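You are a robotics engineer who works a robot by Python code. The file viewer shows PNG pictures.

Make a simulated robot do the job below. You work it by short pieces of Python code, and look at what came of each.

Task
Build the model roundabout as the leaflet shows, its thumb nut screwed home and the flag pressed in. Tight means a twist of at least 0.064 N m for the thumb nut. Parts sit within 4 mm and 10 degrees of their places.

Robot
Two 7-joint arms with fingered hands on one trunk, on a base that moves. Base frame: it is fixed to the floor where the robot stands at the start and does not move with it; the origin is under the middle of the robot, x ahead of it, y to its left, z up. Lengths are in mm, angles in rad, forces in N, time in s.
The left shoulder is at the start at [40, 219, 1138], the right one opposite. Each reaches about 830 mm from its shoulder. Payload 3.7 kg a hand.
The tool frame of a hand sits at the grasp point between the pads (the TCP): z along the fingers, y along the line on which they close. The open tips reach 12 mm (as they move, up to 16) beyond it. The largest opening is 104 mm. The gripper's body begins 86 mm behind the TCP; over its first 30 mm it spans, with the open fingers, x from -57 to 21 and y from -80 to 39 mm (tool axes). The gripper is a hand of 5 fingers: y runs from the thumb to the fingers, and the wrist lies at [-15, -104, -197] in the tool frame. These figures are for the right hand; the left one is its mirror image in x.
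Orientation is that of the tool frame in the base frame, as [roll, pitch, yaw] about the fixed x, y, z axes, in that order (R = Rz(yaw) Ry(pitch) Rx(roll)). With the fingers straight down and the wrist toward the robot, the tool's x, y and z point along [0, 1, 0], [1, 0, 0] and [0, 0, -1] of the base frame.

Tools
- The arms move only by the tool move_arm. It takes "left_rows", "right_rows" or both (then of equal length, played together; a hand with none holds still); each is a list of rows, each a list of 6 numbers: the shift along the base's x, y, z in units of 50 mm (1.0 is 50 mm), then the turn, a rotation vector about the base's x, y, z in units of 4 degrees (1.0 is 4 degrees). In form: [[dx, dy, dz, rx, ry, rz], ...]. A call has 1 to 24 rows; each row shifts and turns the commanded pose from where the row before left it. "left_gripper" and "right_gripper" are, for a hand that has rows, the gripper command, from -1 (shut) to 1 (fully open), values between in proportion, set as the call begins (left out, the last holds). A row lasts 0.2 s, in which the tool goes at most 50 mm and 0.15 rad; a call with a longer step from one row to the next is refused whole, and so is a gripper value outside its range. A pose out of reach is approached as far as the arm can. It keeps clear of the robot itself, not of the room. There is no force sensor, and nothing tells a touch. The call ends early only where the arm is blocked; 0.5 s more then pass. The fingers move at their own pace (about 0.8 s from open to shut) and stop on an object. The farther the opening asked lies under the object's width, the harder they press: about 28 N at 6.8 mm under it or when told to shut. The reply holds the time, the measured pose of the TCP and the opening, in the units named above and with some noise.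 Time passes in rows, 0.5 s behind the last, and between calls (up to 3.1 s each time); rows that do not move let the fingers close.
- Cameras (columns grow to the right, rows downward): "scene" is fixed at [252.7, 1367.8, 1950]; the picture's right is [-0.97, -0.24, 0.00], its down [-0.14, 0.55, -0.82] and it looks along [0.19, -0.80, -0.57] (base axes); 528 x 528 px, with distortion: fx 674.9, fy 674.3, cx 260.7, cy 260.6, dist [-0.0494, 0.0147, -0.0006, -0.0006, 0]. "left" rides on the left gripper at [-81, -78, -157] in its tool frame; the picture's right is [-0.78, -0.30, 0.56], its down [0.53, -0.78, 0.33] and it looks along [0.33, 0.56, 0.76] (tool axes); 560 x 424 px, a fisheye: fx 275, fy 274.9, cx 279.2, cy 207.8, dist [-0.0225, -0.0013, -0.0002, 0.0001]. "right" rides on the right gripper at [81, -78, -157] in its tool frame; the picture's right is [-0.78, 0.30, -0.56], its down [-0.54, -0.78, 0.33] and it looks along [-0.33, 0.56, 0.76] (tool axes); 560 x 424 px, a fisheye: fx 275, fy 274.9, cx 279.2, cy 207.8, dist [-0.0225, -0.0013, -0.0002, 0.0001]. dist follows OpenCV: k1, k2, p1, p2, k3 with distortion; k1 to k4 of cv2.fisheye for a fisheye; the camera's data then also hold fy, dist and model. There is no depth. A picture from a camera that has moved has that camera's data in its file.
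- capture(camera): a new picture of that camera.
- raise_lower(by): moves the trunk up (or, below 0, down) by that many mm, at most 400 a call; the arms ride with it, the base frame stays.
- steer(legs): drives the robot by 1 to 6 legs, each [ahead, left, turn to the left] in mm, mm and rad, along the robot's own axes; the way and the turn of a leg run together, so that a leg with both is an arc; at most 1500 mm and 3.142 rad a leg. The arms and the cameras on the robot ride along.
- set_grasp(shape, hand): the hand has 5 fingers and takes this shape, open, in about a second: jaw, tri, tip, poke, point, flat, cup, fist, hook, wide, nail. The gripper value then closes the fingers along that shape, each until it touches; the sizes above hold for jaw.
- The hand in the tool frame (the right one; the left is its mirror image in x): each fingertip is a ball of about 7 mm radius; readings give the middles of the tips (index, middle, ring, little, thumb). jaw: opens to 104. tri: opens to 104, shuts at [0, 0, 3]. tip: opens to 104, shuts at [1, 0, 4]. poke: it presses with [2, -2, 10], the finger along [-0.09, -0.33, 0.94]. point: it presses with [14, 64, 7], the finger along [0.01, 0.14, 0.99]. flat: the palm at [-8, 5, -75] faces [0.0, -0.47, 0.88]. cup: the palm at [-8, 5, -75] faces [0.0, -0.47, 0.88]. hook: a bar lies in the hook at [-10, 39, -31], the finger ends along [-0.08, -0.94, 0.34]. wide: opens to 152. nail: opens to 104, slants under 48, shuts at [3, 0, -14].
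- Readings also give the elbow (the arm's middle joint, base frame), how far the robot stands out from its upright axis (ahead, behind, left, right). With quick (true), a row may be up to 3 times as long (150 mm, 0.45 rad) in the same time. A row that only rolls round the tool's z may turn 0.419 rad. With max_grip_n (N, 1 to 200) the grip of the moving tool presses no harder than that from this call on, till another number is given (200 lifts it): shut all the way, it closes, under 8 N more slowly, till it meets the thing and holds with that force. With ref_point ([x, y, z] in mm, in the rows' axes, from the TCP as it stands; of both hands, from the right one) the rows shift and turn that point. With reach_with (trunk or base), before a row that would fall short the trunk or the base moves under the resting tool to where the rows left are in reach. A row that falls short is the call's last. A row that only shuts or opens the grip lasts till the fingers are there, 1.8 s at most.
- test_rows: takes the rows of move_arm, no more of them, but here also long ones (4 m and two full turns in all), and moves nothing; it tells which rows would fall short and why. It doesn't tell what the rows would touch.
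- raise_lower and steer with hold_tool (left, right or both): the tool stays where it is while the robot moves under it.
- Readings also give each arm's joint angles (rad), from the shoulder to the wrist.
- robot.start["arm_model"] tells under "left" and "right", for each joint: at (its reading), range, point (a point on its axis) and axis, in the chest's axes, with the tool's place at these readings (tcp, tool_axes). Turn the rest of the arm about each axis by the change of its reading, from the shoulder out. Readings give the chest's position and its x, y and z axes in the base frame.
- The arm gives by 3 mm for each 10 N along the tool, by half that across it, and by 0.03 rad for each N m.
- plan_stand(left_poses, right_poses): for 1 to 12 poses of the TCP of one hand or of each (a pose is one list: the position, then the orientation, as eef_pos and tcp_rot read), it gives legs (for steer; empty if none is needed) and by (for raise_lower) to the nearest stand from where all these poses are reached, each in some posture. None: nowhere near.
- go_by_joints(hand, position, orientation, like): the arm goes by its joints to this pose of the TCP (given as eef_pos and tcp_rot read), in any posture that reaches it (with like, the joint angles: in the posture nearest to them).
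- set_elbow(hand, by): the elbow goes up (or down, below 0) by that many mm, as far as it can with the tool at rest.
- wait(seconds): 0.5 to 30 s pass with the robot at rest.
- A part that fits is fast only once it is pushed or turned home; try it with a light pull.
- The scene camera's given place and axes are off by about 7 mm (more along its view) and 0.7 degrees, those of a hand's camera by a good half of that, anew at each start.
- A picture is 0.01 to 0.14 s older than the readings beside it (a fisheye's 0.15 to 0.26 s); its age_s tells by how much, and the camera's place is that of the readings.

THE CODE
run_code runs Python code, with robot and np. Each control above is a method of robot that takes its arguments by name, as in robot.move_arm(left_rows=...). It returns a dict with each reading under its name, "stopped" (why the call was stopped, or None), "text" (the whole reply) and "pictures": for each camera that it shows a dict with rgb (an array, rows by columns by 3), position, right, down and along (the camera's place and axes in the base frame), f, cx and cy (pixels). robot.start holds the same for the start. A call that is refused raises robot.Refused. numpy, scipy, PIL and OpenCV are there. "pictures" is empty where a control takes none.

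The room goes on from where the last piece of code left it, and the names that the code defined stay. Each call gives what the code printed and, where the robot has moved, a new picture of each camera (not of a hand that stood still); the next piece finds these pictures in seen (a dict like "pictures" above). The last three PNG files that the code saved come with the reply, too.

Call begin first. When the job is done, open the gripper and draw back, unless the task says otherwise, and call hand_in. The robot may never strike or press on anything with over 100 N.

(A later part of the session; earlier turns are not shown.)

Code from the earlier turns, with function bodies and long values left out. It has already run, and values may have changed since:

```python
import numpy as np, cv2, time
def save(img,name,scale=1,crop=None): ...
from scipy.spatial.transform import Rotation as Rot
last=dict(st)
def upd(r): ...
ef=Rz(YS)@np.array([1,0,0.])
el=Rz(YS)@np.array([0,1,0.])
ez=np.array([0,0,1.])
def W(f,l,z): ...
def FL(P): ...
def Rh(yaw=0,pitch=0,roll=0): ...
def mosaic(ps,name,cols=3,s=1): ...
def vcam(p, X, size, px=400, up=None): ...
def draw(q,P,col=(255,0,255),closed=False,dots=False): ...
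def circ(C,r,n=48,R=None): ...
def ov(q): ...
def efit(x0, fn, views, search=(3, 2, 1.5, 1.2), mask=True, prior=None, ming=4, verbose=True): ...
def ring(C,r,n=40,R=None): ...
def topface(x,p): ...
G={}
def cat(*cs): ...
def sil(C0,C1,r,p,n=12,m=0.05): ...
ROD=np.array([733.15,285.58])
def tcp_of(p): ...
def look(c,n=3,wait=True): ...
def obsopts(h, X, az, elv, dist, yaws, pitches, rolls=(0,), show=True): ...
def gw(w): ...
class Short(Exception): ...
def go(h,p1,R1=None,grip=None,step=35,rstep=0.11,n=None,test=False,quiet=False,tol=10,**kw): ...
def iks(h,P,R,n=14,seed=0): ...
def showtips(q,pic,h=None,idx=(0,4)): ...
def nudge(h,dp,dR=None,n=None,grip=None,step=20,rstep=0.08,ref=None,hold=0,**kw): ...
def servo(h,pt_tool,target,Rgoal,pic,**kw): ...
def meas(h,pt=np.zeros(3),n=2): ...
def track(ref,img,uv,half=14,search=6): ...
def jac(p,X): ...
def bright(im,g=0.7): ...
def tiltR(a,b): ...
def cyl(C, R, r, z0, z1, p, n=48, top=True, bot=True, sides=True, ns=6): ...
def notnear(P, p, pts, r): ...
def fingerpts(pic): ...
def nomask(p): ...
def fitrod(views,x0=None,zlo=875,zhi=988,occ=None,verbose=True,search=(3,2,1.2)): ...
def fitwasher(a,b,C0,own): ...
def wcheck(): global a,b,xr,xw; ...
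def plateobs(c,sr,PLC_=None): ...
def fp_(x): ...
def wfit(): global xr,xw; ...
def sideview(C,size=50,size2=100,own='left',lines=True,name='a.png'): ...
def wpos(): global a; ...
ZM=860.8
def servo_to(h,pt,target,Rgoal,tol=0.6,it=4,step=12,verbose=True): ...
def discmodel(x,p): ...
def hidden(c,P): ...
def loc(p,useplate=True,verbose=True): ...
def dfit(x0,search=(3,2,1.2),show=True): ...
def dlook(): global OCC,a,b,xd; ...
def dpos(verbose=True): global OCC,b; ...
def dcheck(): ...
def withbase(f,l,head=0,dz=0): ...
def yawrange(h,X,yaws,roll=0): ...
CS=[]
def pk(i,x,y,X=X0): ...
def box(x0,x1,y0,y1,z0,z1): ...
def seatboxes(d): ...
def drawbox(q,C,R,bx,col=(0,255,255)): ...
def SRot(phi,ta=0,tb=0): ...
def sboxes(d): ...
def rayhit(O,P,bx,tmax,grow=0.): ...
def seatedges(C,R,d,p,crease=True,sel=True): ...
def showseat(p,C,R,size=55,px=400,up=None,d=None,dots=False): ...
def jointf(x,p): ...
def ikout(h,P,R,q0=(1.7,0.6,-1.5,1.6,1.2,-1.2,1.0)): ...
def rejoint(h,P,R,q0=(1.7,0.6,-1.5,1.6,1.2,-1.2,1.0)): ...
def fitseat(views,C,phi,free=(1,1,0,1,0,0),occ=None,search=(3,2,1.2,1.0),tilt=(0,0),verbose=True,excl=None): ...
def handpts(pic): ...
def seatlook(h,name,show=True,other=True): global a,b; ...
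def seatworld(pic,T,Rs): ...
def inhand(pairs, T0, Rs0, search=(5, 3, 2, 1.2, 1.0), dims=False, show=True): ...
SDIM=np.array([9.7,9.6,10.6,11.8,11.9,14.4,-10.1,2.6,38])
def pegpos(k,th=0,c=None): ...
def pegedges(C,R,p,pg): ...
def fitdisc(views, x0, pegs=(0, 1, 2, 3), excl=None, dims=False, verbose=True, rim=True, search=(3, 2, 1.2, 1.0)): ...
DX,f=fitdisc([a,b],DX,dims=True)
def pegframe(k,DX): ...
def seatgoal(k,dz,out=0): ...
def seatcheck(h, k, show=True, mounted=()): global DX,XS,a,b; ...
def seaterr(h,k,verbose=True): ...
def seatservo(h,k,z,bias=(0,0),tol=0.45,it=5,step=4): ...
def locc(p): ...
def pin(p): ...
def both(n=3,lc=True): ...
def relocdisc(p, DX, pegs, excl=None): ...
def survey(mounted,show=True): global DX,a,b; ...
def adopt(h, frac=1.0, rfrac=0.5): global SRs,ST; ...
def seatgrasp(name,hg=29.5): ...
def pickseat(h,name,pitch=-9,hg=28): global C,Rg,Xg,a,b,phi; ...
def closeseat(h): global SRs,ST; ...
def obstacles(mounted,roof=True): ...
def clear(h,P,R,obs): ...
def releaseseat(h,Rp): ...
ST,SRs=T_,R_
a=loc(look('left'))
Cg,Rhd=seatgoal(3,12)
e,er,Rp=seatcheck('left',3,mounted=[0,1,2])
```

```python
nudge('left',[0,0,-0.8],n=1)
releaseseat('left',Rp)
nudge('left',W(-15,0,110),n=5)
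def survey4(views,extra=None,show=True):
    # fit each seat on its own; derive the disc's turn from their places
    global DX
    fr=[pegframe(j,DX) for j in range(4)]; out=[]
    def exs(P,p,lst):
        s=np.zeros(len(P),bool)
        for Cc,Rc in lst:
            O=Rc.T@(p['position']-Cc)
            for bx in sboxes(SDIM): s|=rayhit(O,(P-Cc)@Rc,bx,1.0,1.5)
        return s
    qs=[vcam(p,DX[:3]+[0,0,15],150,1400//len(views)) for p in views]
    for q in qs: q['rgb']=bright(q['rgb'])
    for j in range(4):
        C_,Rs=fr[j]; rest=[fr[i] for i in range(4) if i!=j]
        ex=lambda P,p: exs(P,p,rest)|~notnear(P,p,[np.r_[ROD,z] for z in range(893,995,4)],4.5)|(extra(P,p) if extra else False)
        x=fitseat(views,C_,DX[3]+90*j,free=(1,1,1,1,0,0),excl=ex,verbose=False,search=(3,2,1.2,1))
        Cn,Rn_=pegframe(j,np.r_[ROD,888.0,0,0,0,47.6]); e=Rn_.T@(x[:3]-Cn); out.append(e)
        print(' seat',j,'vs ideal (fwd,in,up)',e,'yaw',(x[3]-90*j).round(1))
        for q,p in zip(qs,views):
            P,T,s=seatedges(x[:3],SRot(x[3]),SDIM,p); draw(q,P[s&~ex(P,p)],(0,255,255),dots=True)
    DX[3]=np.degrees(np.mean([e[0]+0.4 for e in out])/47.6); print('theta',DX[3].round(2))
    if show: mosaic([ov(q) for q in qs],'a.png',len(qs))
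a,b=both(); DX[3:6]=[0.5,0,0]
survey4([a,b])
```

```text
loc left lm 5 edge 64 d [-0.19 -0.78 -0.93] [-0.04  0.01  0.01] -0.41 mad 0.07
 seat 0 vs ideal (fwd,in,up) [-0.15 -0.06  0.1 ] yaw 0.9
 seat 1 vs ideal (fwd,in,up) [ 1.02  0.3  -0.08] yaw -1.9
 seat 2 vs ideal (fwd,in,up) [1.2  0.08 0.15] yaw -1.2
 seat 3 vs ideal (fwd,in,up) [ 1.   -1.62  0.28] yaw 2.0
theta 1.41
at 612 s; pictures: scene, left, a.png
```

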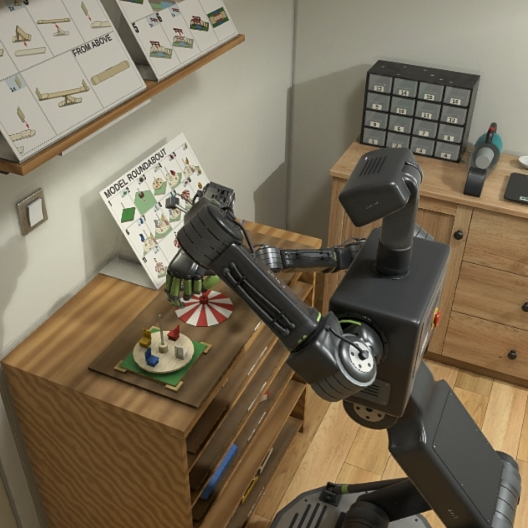

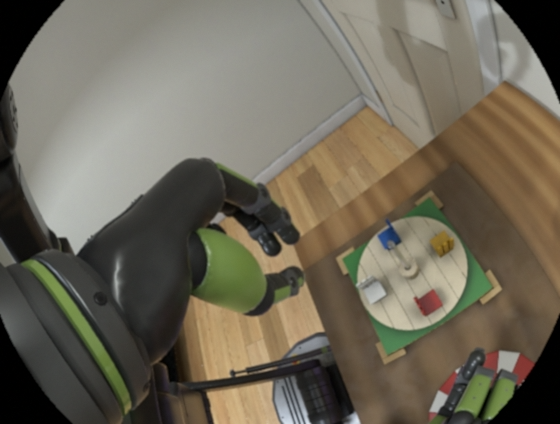

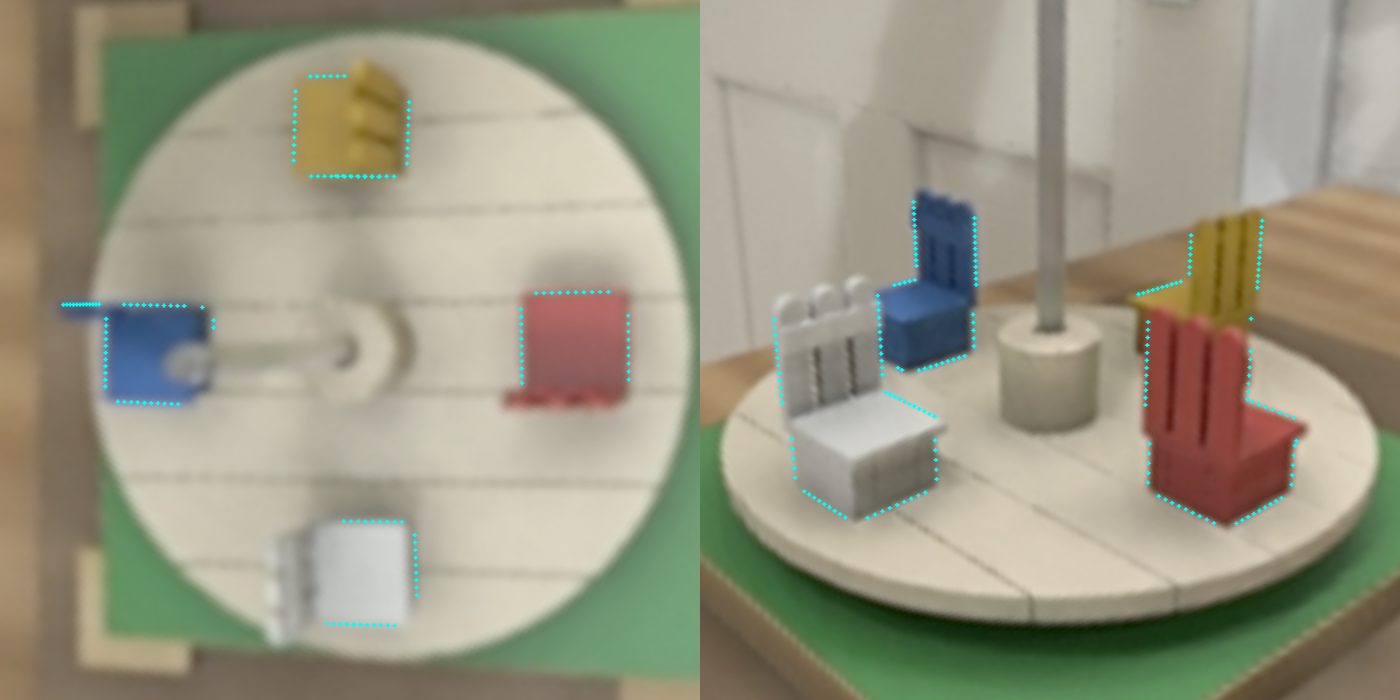

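```python
go('right',W(697,230,1000),Rh(35,-46,0),step=25)
go('right',W(690,60,1040),Rh(15,-15,0)); print(last['right_joint angles'],FL(last['right_elbow']))
go('left',W(620,500,1080),Rh(30,-8,0))
go('left',W(680,580,1070),Rh(-25,-30,0)); print(last['left_joint angles'],FL(last['left_elbow']))
upd(robot.set_grasp(shape='fist',hand='left'))
upd(robot.set_grasp(shape='tri',hand='right'))
XSL=G['sleeve'][:3].copy()
Rg=Rh(5,-3,0); Xg=XSL+[0,0,-9]
go('right',Xg+[0,0,70],Rg,grip=gw(32)); print(last['right_joint angles'],FL(last['right_elbow']),last['right_fingertips'])
b=loc(look('right'))
x=efit(np.r_[XSL,7.9,3.3],topface,[b,CS[0],CS[1],CS[3]],search=(2,1.5,1.2)); print(x[:3]-XSL,x[3:]); XSL=x[:3]; Xg=XSL+[0,0,-9]
q=vcam(b,XSL,120,600,up=ef); draw(q,circ(XSL,8),(0,255,255),True); showtips(q,b,idx=(0,1,4)); save(ov(q),'a.png')
```

```text
right at [ 697.7  231.9 1002. ] err [1.1 1.7 2. ] rot err [ 0.5 -0.  -0.1] w 0.0
right at [ 691.4   60.1 1039.5] err [ 1.4 -0.1 -0.5] rot err [0.  0.2 0.5] w 0.0
[1.171, 1.166, -0.843, 1.986, 1.15, -1.15, 0.496] [ 334.89 -167.9  1095.9 ]
left at [ 619.   502.2 1078.5] err [-0.6  2.4 -1.5] rot err [ 0.2 -0.2 -0.2] w 15.3
left at [ 682.7  582.  1069.1] err [ 3.   1.4 -0.9] rot err [ 0.1  0.2 -0.1] w 15.3
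[2.206, 1.318, -2.11, 2.107, 1.115, -0.499, 0.691] [ 289.13  859.28 1187.2 ]
right at [734.3 -67.1 968.2] err [-1.4 -2.7  1.6] rot err [ 0.1  0.1 -0.3] w 31.7
[1.126, 1.127, -0.881, 1.534, 1.206, -1.162, 0.244] [ 344.26 -159.99 1085.1 ] [[7.6, 24.4, 4.1], [-8.8, 24.0, 4.2], [-24.8, -7.6, -56.4], [-36.1, -7.8, -61.7], [-0.2, -24.9, 2.6]]
  loc right lm 43 edge 0 d [0.53 1.1  0.2 ] [0.04 0.01 0.04] -0.36 mad 0.04
  n [59, 60, 55, 59] mad 0.205
[ 0.03 -0.19 -0.26] [7.86 3.4 ]
at 626 s; pictures: scene, right, left, a.png
```

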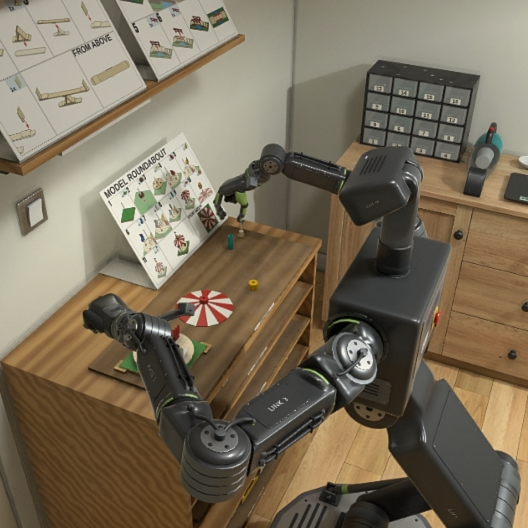

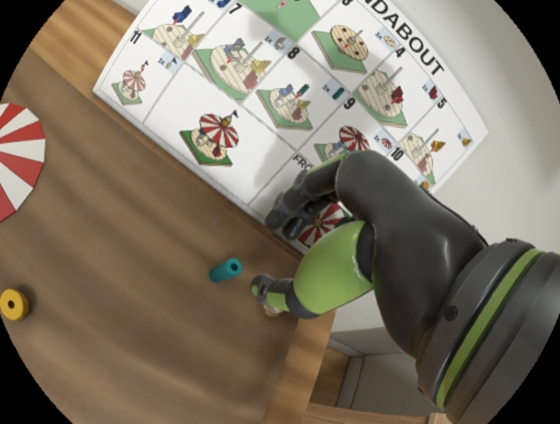

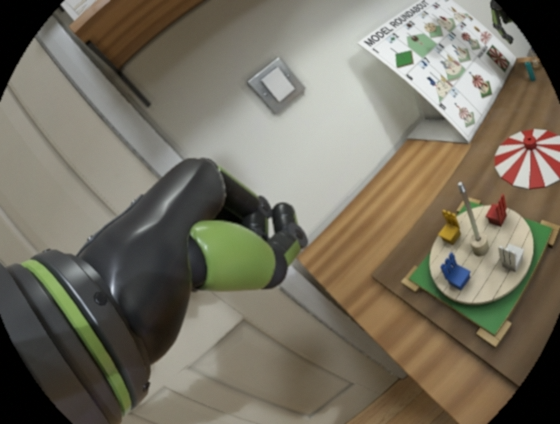

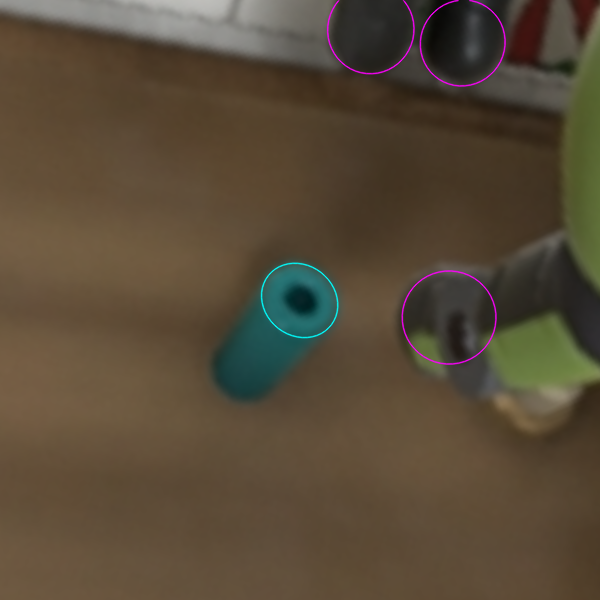

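```python
PSL=np.array([0.0,1.2,3.4])
b=servo_to('right',PSL,Xg+[0,0,24],Rg,tol=1.0,it=3,step=12)
b=servo_to('right',PSL,Xg,Rg,tol=0.6,it=5,step=6)
nudge('right',[0,0,0],n=2,grip=gw(22))
nudge('right',[0,0,0],n=1,grip=-1,max_grip_n=7)
b=loc(look('right')); print(last['right_grip_width'],last['right_fingertips'])
q1=vcam(b,XSL-[0,0,15],80,500,up=ez); draw(q1,circ(XSL,8),(0,255,255),True); draw(q1,circ(np.r_[XSL[:2],ZM],8),(0,255,255),True)
P,R=tcp_of(b); SLT=R.T@(np.r_[XSL[:2],ZM]-P); SLR=R.T
nudge('right',[0,0,14],n=3,max_grip_n=9)
b=loc(look('right')); P,R=tcp_of(b); C=P+R@SLT; print(last['right_grip_width'])
q2=vcam(b,C+[0,0,30],80,500,up=ez); draw(q2,circ(C+[0,0,44.6],8),(0,255,255),True); draw(q2,circ(C,8),(0,255,255),True)
mosaic([bright(ov(q1)),bright(ov(q2))],'a.png',2)
```

```text
servo err [ -0.     2.24 -44.65] 0.4
  servo err [-0.18  0.32 -1.49] 0.32
  servo err [ -0.25   0.37 -25.69] 0.31
  servo err [-0.41 -1.55  0.56] 0.33
  servo err [-1.06  0.04  0.73] 0.53
  servo err [0.54 0.22 0.05] 0.46
  loc right lm 23 edge 0 d [-0.33  0.16 -0.15] [0.02 0.03 0.03] -0.36 mad 0.04
7.7 [[8.6, 10.3, 4.7], [-8.7, 10.1, 3.9], [-24.8, -7.3, -61.5], [-35.5, -6.6, -66.8], [1.2, -11.7, 2.7]]
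  loc right lm 28 edge 0 d [-1.22  1.04  0.55] [0.02 0.04 0.06] -0.36 mad 0.05
6.4
at 637 s; pictures: scene, right, a.png
```

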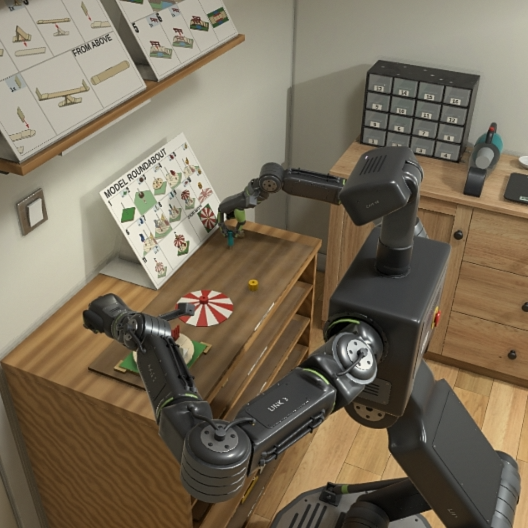

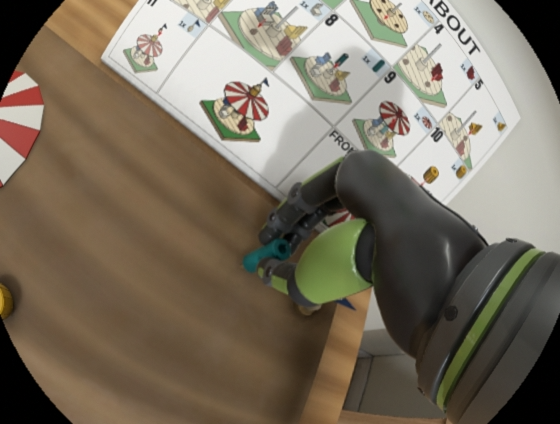

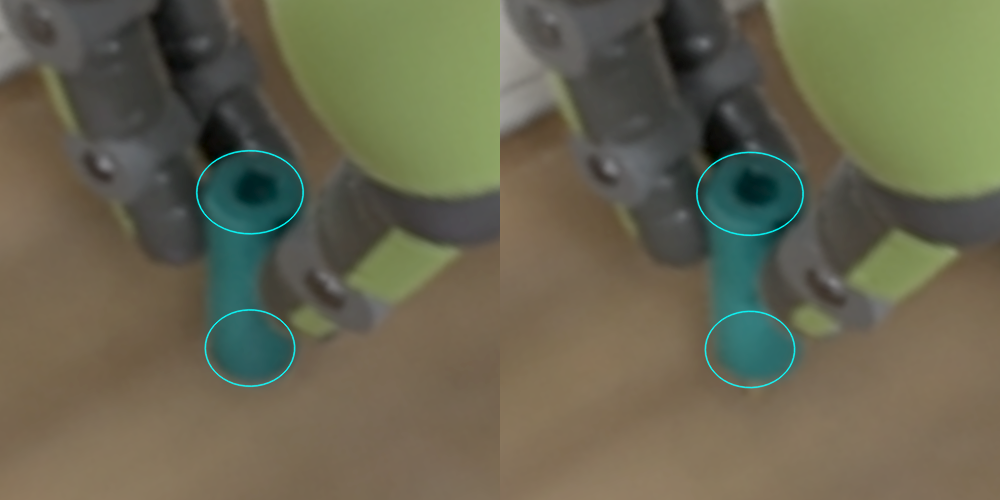

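```python
nudge('right',[0,0,80],n=4)
go('right',W(700,100,1080),Rh(0,-3,0),step=30)
X=np.r_[ROD,1005]
o=obsopts('left',X,102,2,185,(-52,),(-57,),(0,)); print(clear('left',o[0][3],o[0][4],obstacles([0,1,2,3])))
go('left',W(750,560,1030),Rh(-45,-50,0))
go('left',o[0][3],o[0][4],step=25); print(last['left_joint angles'],FL(last['left_elbow']))
a=loc(look('left')); pin(a)
INS=[]
for y in (-15,35):
    R_=Rh(y,-3,0); go('right',np.r_[ROD,1018]-R_@SLT,R_,step=25)
    a,b=both(); INS.append((a,b))
HS=44.7
def tubefit(pairs,T0,A0,r,H,search=(4,3,2,1.2,1.0),hole=3.4,show=True,ownsides=True):
    # bottom centre T and axis (tilts about tool x,y) of a held tube, in the tool frame
    views=[dict(nomask(o),k=i) for i,(o,w) in enumerate(pairs)]+[dict(nomask(pairs[-1][1]),k=-1)]
    poses=[tcp_of(w) for o,w in pairs]; hp=[handpts(w) for o,w in pairs]; n=len(pairs)
    def world(x,k):
        P,R=poses[k]; off=x[7+3*k:10+3*k] if k>=0 else 0
        return P+R@x[:3]+off,R@A0@Rot.from_rotvec(np.radians([x[3],x[4],0])).as_matrix()
    def f(x,p):
        k=p['k']; C,Rs=world(x,k); P,T,s=cyl(C,Rs,x[5],0,x[6],p,32,ns=16)
        if k<0:
            P2,T2,E=ring(C+x[6]*Rs[:,2],hole,16,Rs); P,T,s=cat((P,T,s),(P2,T2,(E@(p['position']-C))<20))
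        return P,T,s&notnear(P,p,hp[k],8.3)
    x=efit(np.r_[T0,0,0,r,H,np.zeros(3*n)],f,views,search=search,prior=[5]*3+[8]*2+[.15,.3]+[0.1]*(3*n))
    print('T',x[:3],'tilt',x[3:5],'r,H',x[5:7],'off',x[7:])
    if show:
        ims=[]
        for p in views:
            C,Rs=world(x,p['k']); q=vcam(p,C+Rs@[0,0,H/2-8],H+40,500); q['rgb']=bright(q['rgb']); P,T,s=f(x,p); draw(q,P[s],(0,255,255),dots=True); ims.append(ov(q))
        mosaic(ims,'a.png',3)
    return x[:3],A0@Rot.from_rotvec(np.radians([x[3],x[4],0])).as_matrix(),x
T_,A_,x=tubefit(INS,SLT,SLR,7.9,HS)
```

```text
right at [ 701.5  101.3 1081.9] err [1.7 1.  1.9] rot err [-0.2  0.1  0.2] w 6.4
(-52, -57, 0) tcp [800. 514. 992.] px [471. 106.] free 65 zmin 955.0 dxy 136.0 jm 0.8 elbow [ 413.  795. 1103.]
96.54258644970825
left at [ 747.7  559.  1031. ] err [-2.5 -0.6  1. ] rot err [-0.   0.1 -0.4] w 0.0
left at [799.8 515.1 989.6] err [ 0.5  1.1 -2.3] rot err [-0.1 -0.2  0.2] w 0.0
[1.672, 0.852, -2.182, 1.34, 1.014, 0.744, 0.649] [ 426.65  788.2  1148.5 ]
  loc left lm 1 edge 19 d [-0.4  -0.67  0.81] [-0.02  0.01  0.  ] -0.46 mad 0.11
right at [ 663.6  420.  1053.6] err [-0.3  0.3 -3.3] rot err [-0.3 -0.4 -0.5] w 5.6
  loc left lm 1 edge 16 d [-1.47 -1.23  0.31] [-0.01  0.02 -0.01] -0.46 mad 0.07
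  loc right lm 8 edge 57 d [-0.37 -1.38 -0.15] [-0.05 -0.01 -0.04] -0.5 mad 0.07
right at [ 666.   418.1 1058.8] err [ 1.8 -0.2  1.9] rot err [ 0.1 -0.   0.1] w 7.7
  loc left lm 1 edge 17 d [-1.43 -1.11  0.13] [-0.01  0.02 -0.01] -0.46 mad 0.11
  loc right lm 15 edge 69 d [ 0.14 -1.65 -1.41] [-0.    0.01  0.03] -0.44 mad 0.07
  n [43, 39, 30] mad 0.138
T [-0.56  0.12 37.16] tilt [-0.78 -1.65] r,H [ 7.66 43.94] off [ 0.1   0.07 -1.44 -0.06 -0.09 -0.02]
at 651 s; pictures: scene, right, left, a.png
```

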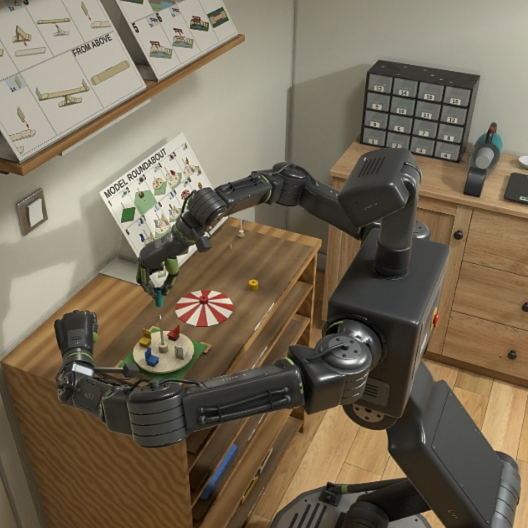

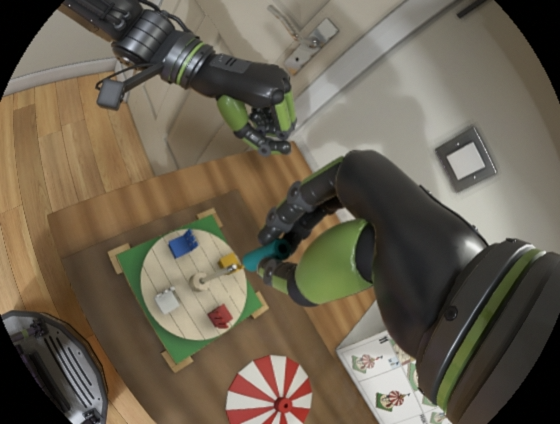

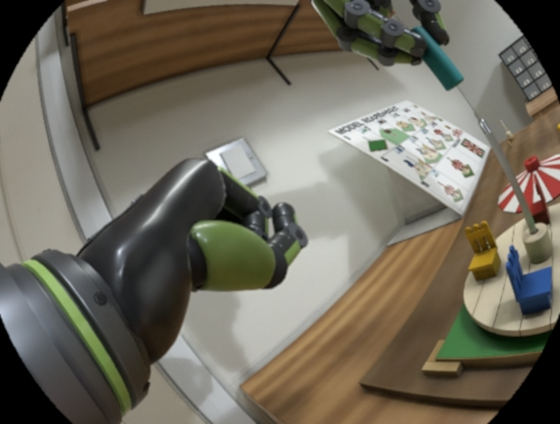

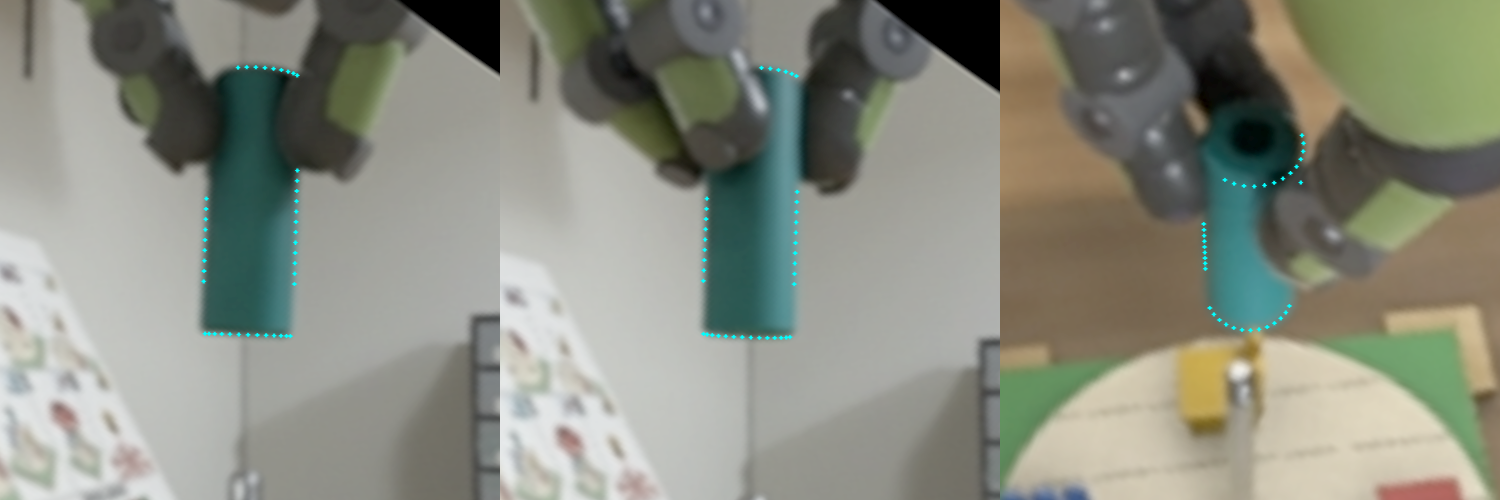

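```python
SLT,SLR=T_,A_
def levelR(R,A):
    ax=(R@A)[:,2]; v=np.cross(ax,ez); return Rot.from_rotvec(v/np.linalg.norm(v)*np.arcsin(np.linalg.norm(v))).as_matrix()@R
def lateral(p,X):
    d=np.array(X)-p['position']; d[2]=0; d/=np.linalg.norm(d); return np.cross(d,ez)
def rodlat(p,zlo,zhi,occ=None):
    u=lateral(p,np.r_[ROD,990])
    def f(x,p):
        c=np.r_[ROD,0]+x[0]*u; P,T,s=sil(c+[0,0,zlo],c+[0,0,zhi],x[1],p,30,0.01)
        return P,T,(s&occ(P,p)) if occ else s
    return efit([0,2.9],f,[nomask(p)],search=(2.5,1.5,1.0),prior=[3,.5],verbose=False),u
def tubelat(p,C,Rs,r,z0,z1,hp):
    u=lateral(p,C); w=np.cross(ez,u)
    def f(x,p):
        R2=Rot.from_rotvec(np.radians(x[1])*w).as_matrix()@Rs; c=C+x[0]*u
        P,T,s=sil(c+z0*R2[:,2],c+z1*R2[:,2],x[2],p,24,0.01); return P,T,s&notnear(P,p,hp,8.3)
    return efit([0,0,r],f,[nomask(p)],search=(2.5,1.5,1.0),prior=[3,2,.3],verbose=False),u
def tubecheck(h,T,A,r,z0,z1,zrod=(955,984),size=70,show=True):
    global a,b
    a,b=both(); own,oth=(b,a) if h=='right' else (a,b); P,R=tcp_of(own); C=P+R@T; Rs=R@A; hp=handpts(own)
    U=[];D=[];Tl=[]
    for p in (oth,own):
        occ=lambda P_,p: notnear(P_,p,hp,8.5)&notnear(P_,p,[C+Rs[:,2]*z for z in range(0,int(z1),4)],r+1)
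        xr,u=rodlat(p,zrod[0],min(zrod[1],C[2]-2),occ); xt,u2=tubelat(p,C,Rs,r,z0,z1,hp)
        U.append(u[:2]); D.append((C[:2]-ROD)@u[:2]+xt[0]-xr[0]); Tl.append(np.degrees(Rs[:,2]@u)+xt[1])
        print('  ',p['name'],'rod',xr.round(2),'tube',xt.round(2))
    e=np.linalg.solve(U,D); tl=np.linalg.solve(U,Tl)
    print('tube-rod f,l',FL(np.r_[e,C[2]]),'lean',FL(np.r_[tl,0])[:2],'| by hand',FL(C-np.r_[ROD,0]))
    if show:
        qs=[vcam(oth,np.r_[ROD,C[2]+3],size,600),vcam(own,np.r_[ROD,C[2]+3],size,600,up=ez)]
        mosaic([bright(q['rgb']) for q in qs],'a.png',2)
    return e,tl,C
P,R=tcp_of(b); Rl=levelR(R,SLR)
servo('right',SLT,np.r_[ROD,1000],Rl,b,step=6)
e,tl,C=tubecheck('right',SLT,SLR,7.7,1.5,32)
```

```text
move [  0.21   1.92 -19.34] [-0.07  2.11 -0.  ]
  loc left lm 1 edge 18 d [-1.53 -1.26  0.34] [-0.01  0.03 -0.01] -0.48 mad 0.09
  loc right lm 13 edge 70 d [-0.14 -1.02 -1.29] [ 0.02  0.02 -0.01] -0.42 mad 0.07
   left rod [-0.14  2.94] tube [ 0.73 -1.12  7.62]
   right rod [-0.27  3.06] tube [ 1.09 -2.29  7.69]
tube-rod f,l [  -0.72   -0.46 1001.05] lean [0.76 2.43] | by hand [  -0.1     0.83 1001.05]
at 653 s; pictures: scene, right, a.png
```

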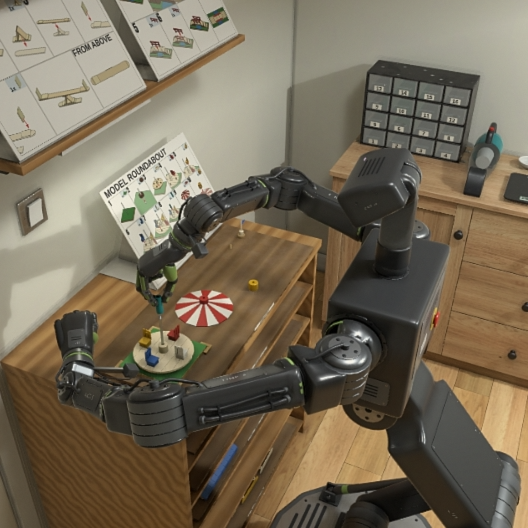

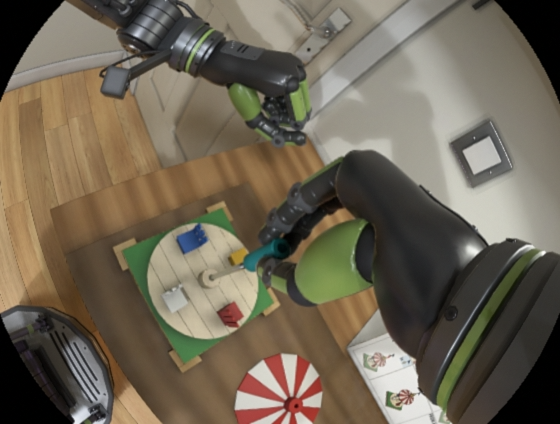

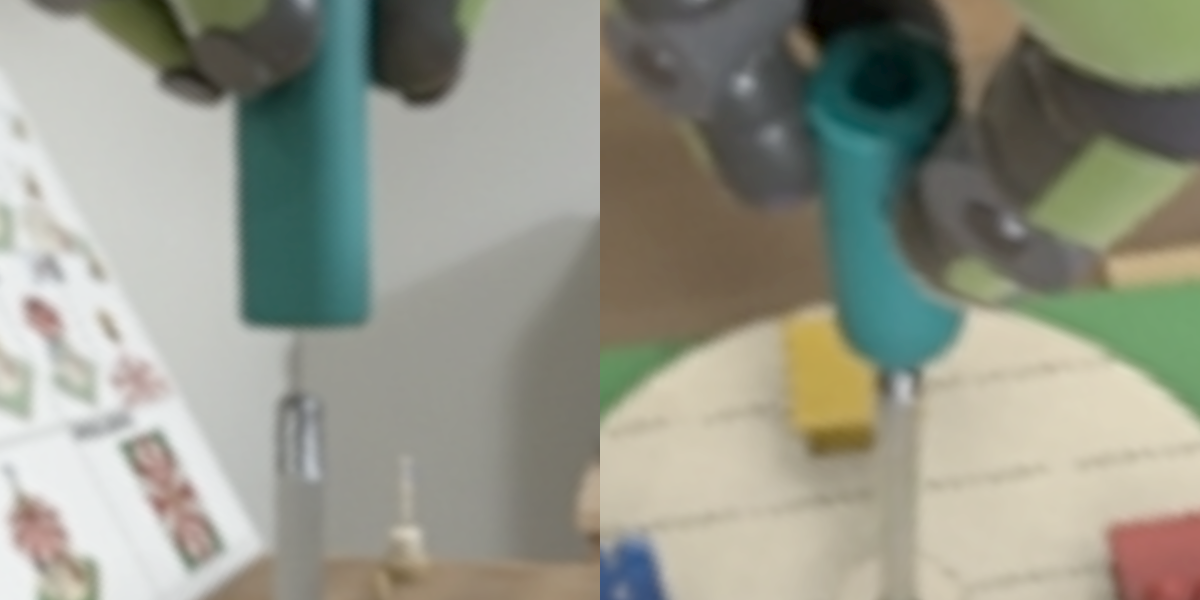

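```python
def tubeadopt(h,T,A,e,tl,C):
    own=b if h=='right' else a; P,R=tcp_of(own)
    ax=np.r_[np.radians(tl),1.]; ax/=np.linalg.norm(ax); cur=(R@A)[:,2]; v=np.cross(cur,ax)
    return R.T@(np.r_[ROD+e,C[2]]-P),R.T@Rot.from_rotvec(v).as_matrix()@R@A
SLT,SLR=tubeadopt('right',SLT,SLR,e,tl,C)
P,R=tcp_of(b); servo('right',SLT,np.r_[ROD,996],levelR(R,SLR),b,step=3)
e,tl,C=tubecheck('right',SLT,SLR,7.7,1.5,32)
```

```text
move [ 0.01 -1.14 -5.04] [ 2.24 -1.2  -0.  ]
  loc left lm 1 edge 17 d [-1.47 -1.18  0.24] [-0.01  0.02 -0.01] -0.47 mad 0.13
  loc right lm 13 edge 68 d [ 0.35 -0.14 -0.81] [ 0.03 -0.   -0.  ] -0.42 mad 0.07
   left rod [-0.16  2.95] tube [-0.04  0.02  7.65]
   right rod [-0.32  2.85] tube [-0.26  0.66  7.7 ]
tube-rod f,l [  0.21  -1.14 996.01] lean [ 0.12 -0.58] | by hand [  0.32  -1.08 996.01]
at 655 s; pictures: scene, right, a.png
```

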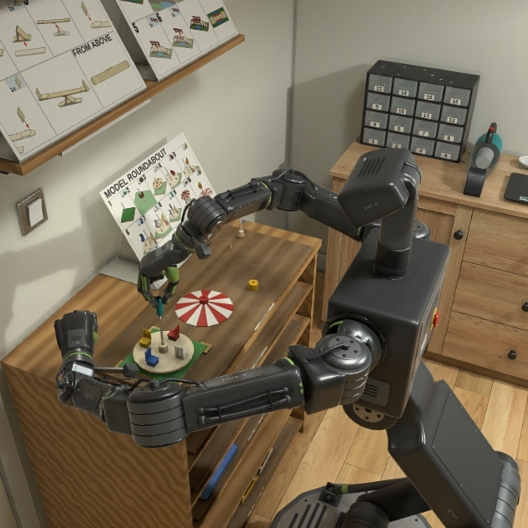

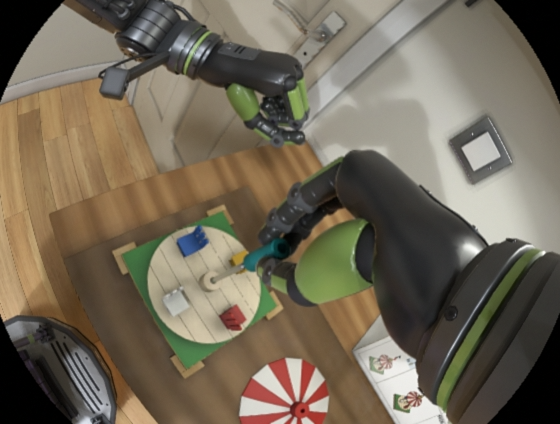

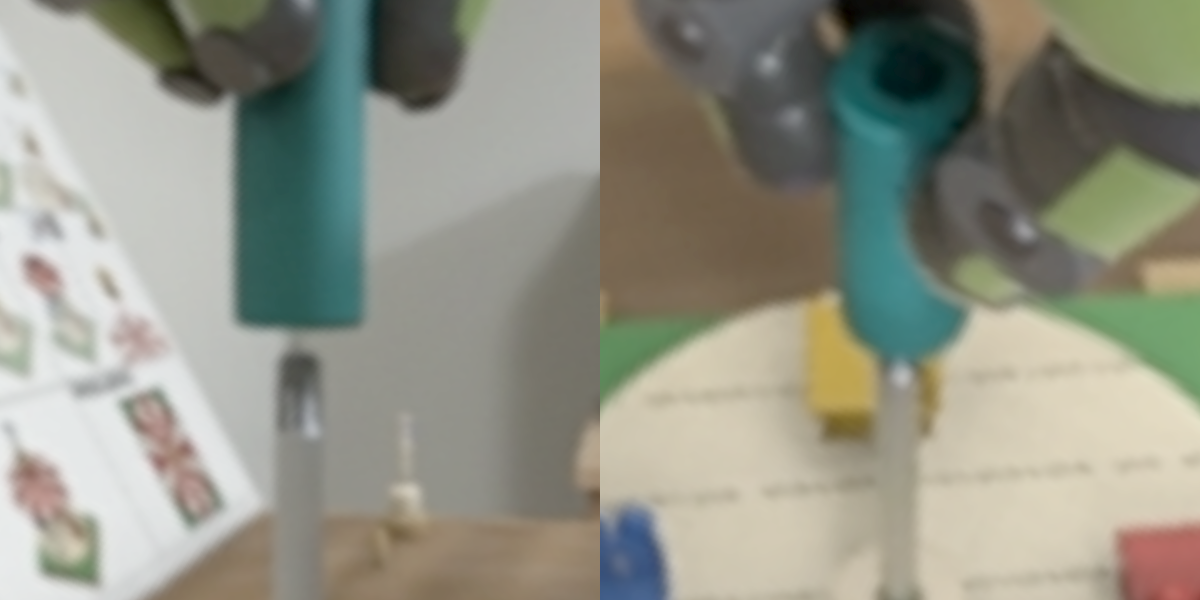

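```python
nudge('right',np.r_[-e,0])
e,tl,C=tubecheck('right',SLT,SLR,7.7,1.5,32)
```

```text
  loc left lm 1 edge 18 d [-1.49 -1.2   0.26] [-0.01  0.03 -0.01] -0.47 mad 0.11
  loc right lm 13 edge 70 d [ 0.38 -0.78 -1.86] [ 0.03  0.02 -0.01] -0.47 mad 0.07
   left rod [-0.12  2.94] tube [-0.09 -0.44  7.66]
   right rod [0.55 3.91] tube [-0.25  0.63  7.69]
tube-rod f,l [ -0.26   1.22 995.95] lean [ 0.5  -0.57] | by hand [ -0.05   0.4  995.95]
at 656 s; pictures: scene, a.png
```

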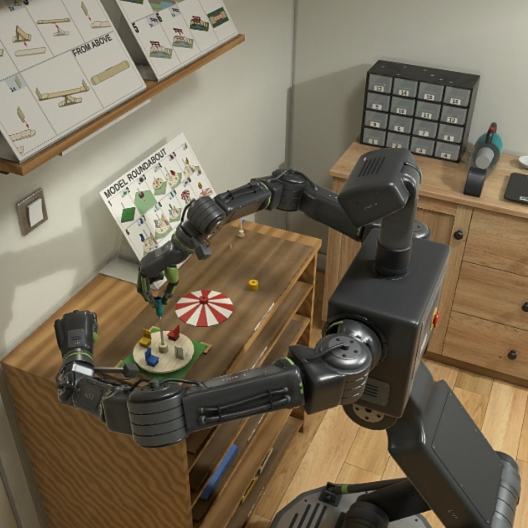

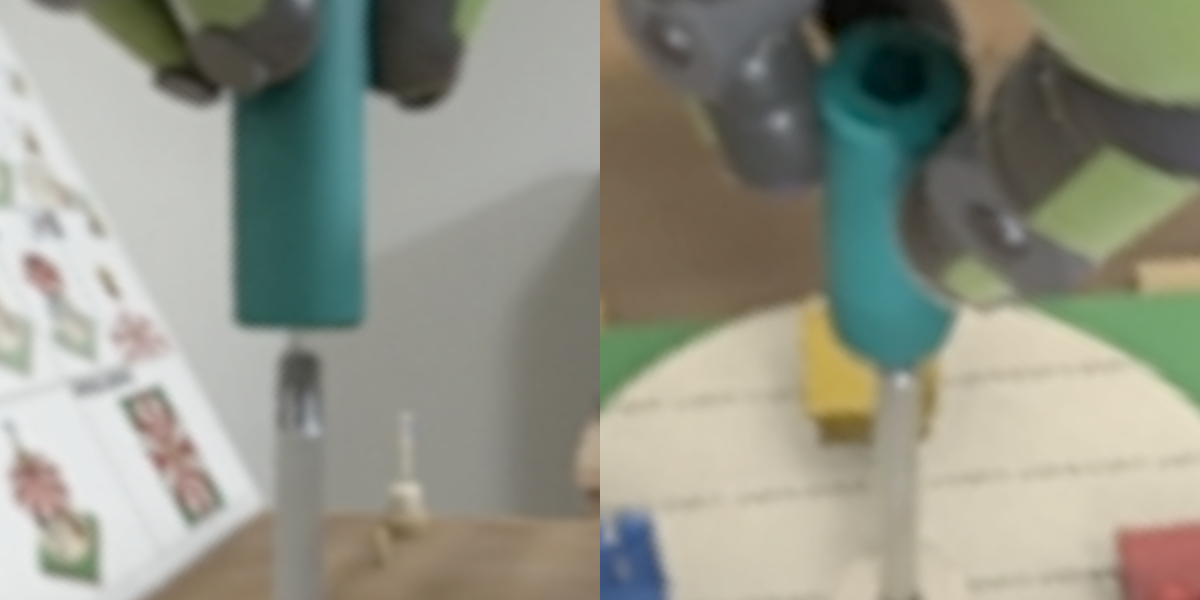

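```python
nudge('right',-0.6*el+0.2*ef-1.5*ez)
e,tl,C=tubecheck('right',SLT,SLR,7.7,1.5,32)
```

```text
loc left lm 1 edge 18 d [-1.47 -1.21  0.35] [-0.01  0.02 -0.01] -0.47 mad 0.1
  loc right lm 13 edge 68 d [-0.15 -0.55 -1.07] [ 0.02  0.02 -0.  ] -0.43 mad 0.06
   left rod [-0.14  2.94] tube [ 0.05 -0.29  7.66]
   right rod [-0.4   2.99] tube [-0.3   0.98  7.72]
tube-rod f,l [ -0.66  -1.03 994.44] lean [ 0.45 -0.93] | by hand [ -0.48  -0.94 994.44]
at 657 s; pictures: scene, a.png
```

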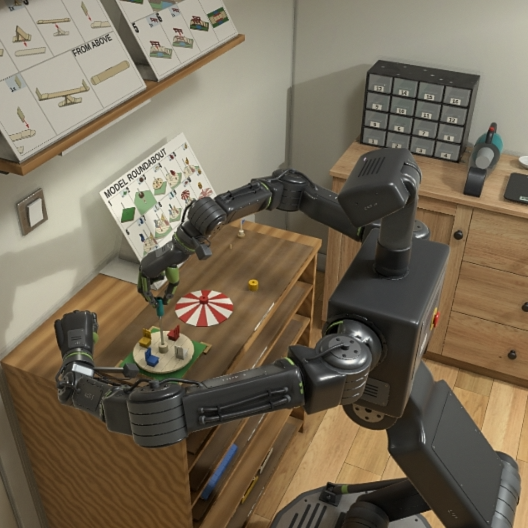

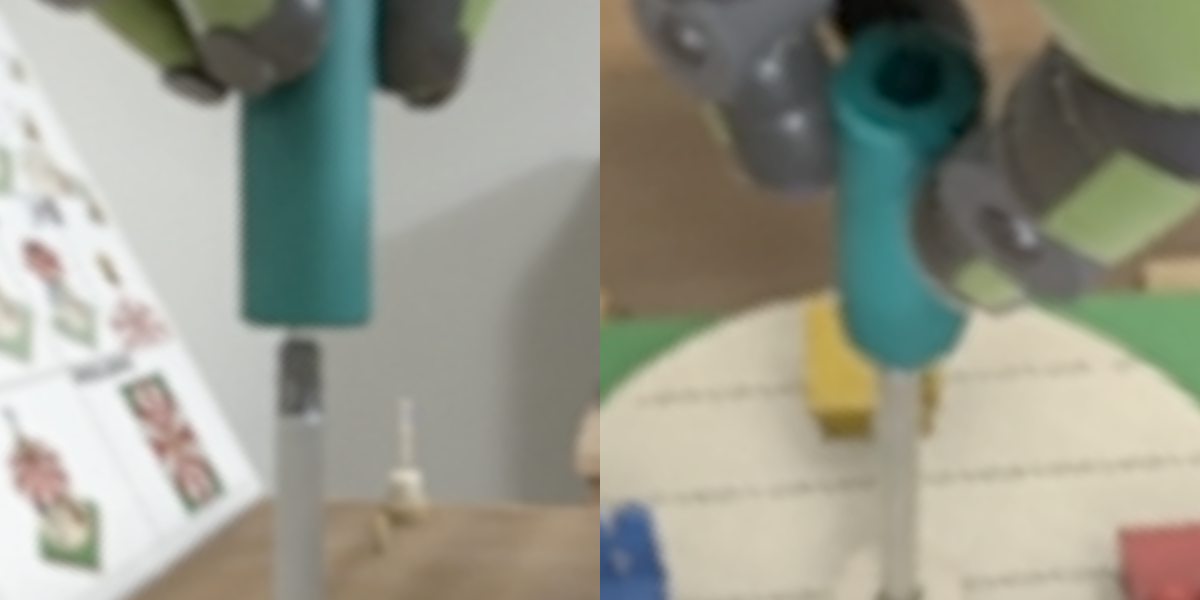

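```python
for i in range(5):
    nudge('right',np.r_[-0.7*e,0])
    e,tl,C=tubecheck('right',SLT,SLR,7.7,1.5,32)
    if np.linalg.norm(e)<0.6: break
```

```text
loc left lm 1 edge 18 d [-1.51 -1.23  0.28] [-0.01  0.02 -0.01] -0.48 mad 0.08
  loc right lm 13 edge 68 d [ 0.61 -0.55 -0.76] [ 0.02 -0.01 -0.03] -0.45 mad 0.08
   left rod [-0.1   2.94] tube [-0.   -0.39  7.66]
   right rod [-0.29  2.98] tube [-0.4   1.47  7.77]
tube-rod f,l [ -0.35  -0.3  994.33] lean [ 0.65 -1.45] | by hand [ -0.23  -0.42 994.33]
at 658 s; pictures: scene, a.png
```

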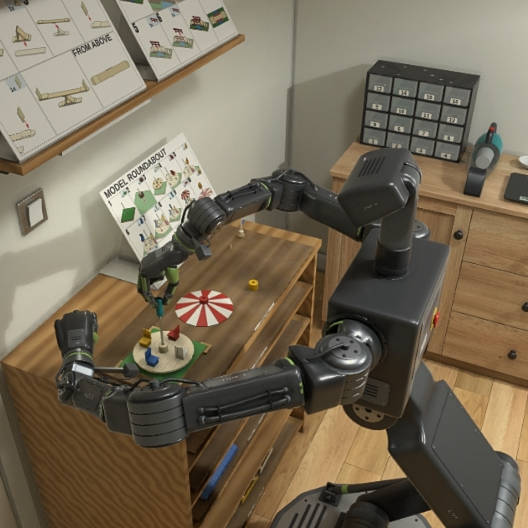

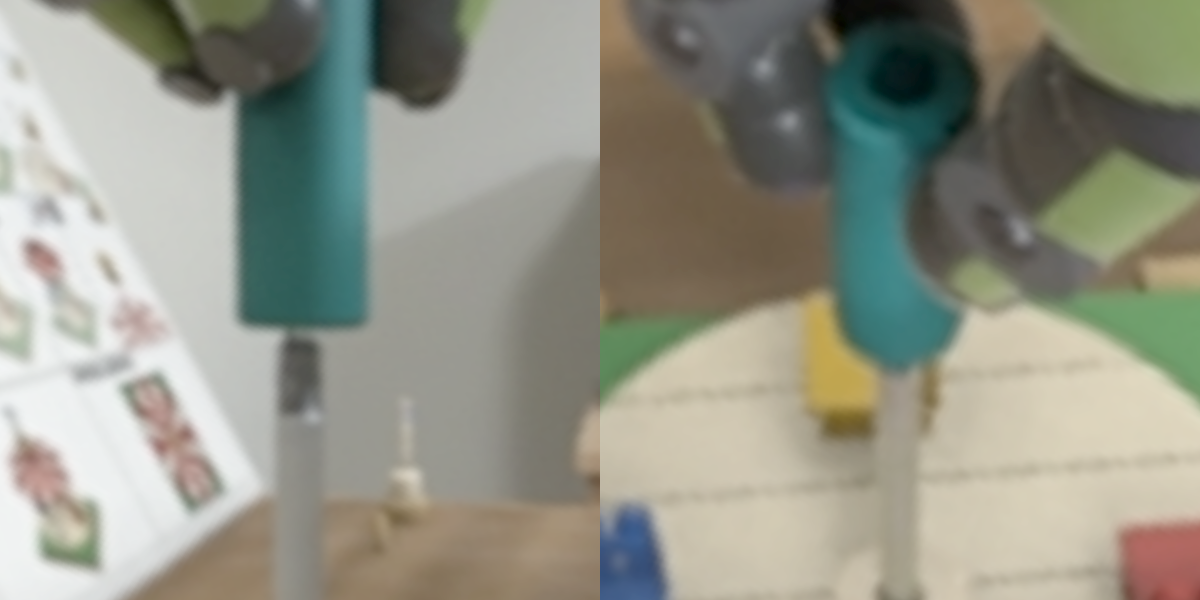

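```python
nudge('right',-6*ez+np.r_[-0.5*e,0],step=2)
e,tl,C=tubecheck('right',SLT,SLR,7.7,1.5,32); print(last['right_grip_width'])
```

```text
loc left lm 1 edge 18 d [-1.55 -1.3   0.36] [-0.01  0.03 -0.01] -0.46 mad 0.11
  loc right lm 13 edge 67 d [ 1.13 -0.32 -1.63] [ 0.03 -0.    0.01] -0.44 mad 0.06
   left rod [-0.15  2.93] tube [ 0.03 -0.55  7.65]
   right rod [0.27 3.84] tube [-0.3   1.81  7.73]
tube-rod f,l [ -0.55   0.69 988.49] lean [ 0.9  -1.78] | by hand [ -0.24   0.1  988.49]
6.9
at 660 s; pictures: scene, right, a.png
```

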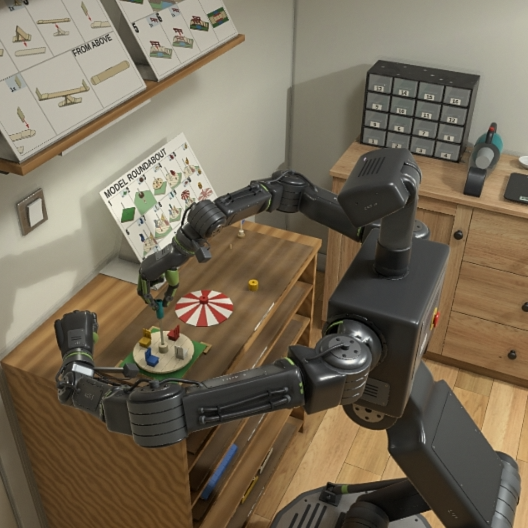

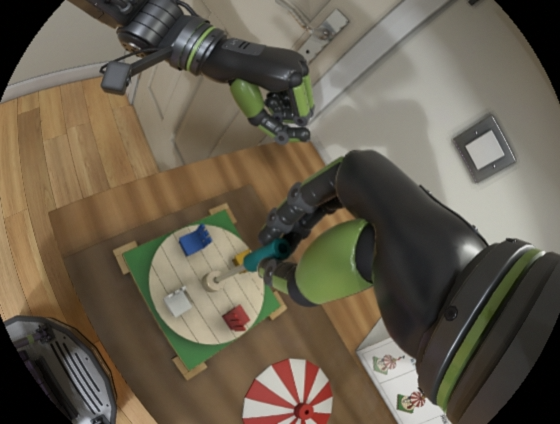

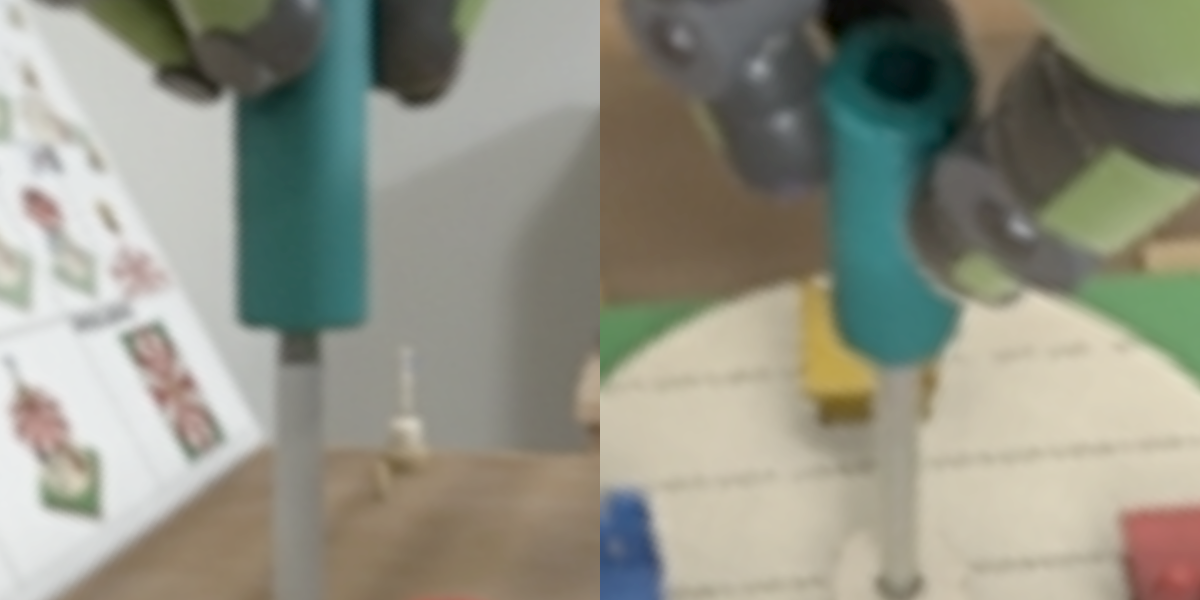

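```python
def slv(zc=None,size=90):
    global a,b
    a,b=both(); P,R=tcp_of(b); C=P+R@SLT; Rs=R@SLR
    print('sleeve by hand',FL(C-np.r_[ROD,0]).round(2),'axis',FL(np.degrees(Rs[:,2]))[:2].round(2),'w',last['right_grip_width'])
    qs=[]
    for p in (a,b):
        q=vcam(p,np.r_[ROD,C[2]+20],size,500,up=ez); q['rgb']=bright(q['rgb']); 
        draw(q,circ(C,7.7,32,Rs),dots=True); draw(q,circ(C+44.5*Rs[:,2],7.7,32,Rs),dots=True); qs.append(q)
    mosaic([q['rgb'] for q in qs],'a.png',2)
    return C,Rs
nudge('right',-14*ez,step=3)
C,Rs=slv()
```

```text
loc left lm 1 edge 17 d [-1.52 -1.24  0.3 ] [-0.01  0.03 -0.01] -0.47 mad 0.09
  loc right lm 11 edge 65 d [ 0.   -1.45 -1.21] [-0.    0.01 -0.03] -0.49 mad 0.07
sleeve by hand [  0.51   0.01 974.53] axis [-0.06  0.05] w 6.9
at 661 s; pictures: scene, right, a.png
```

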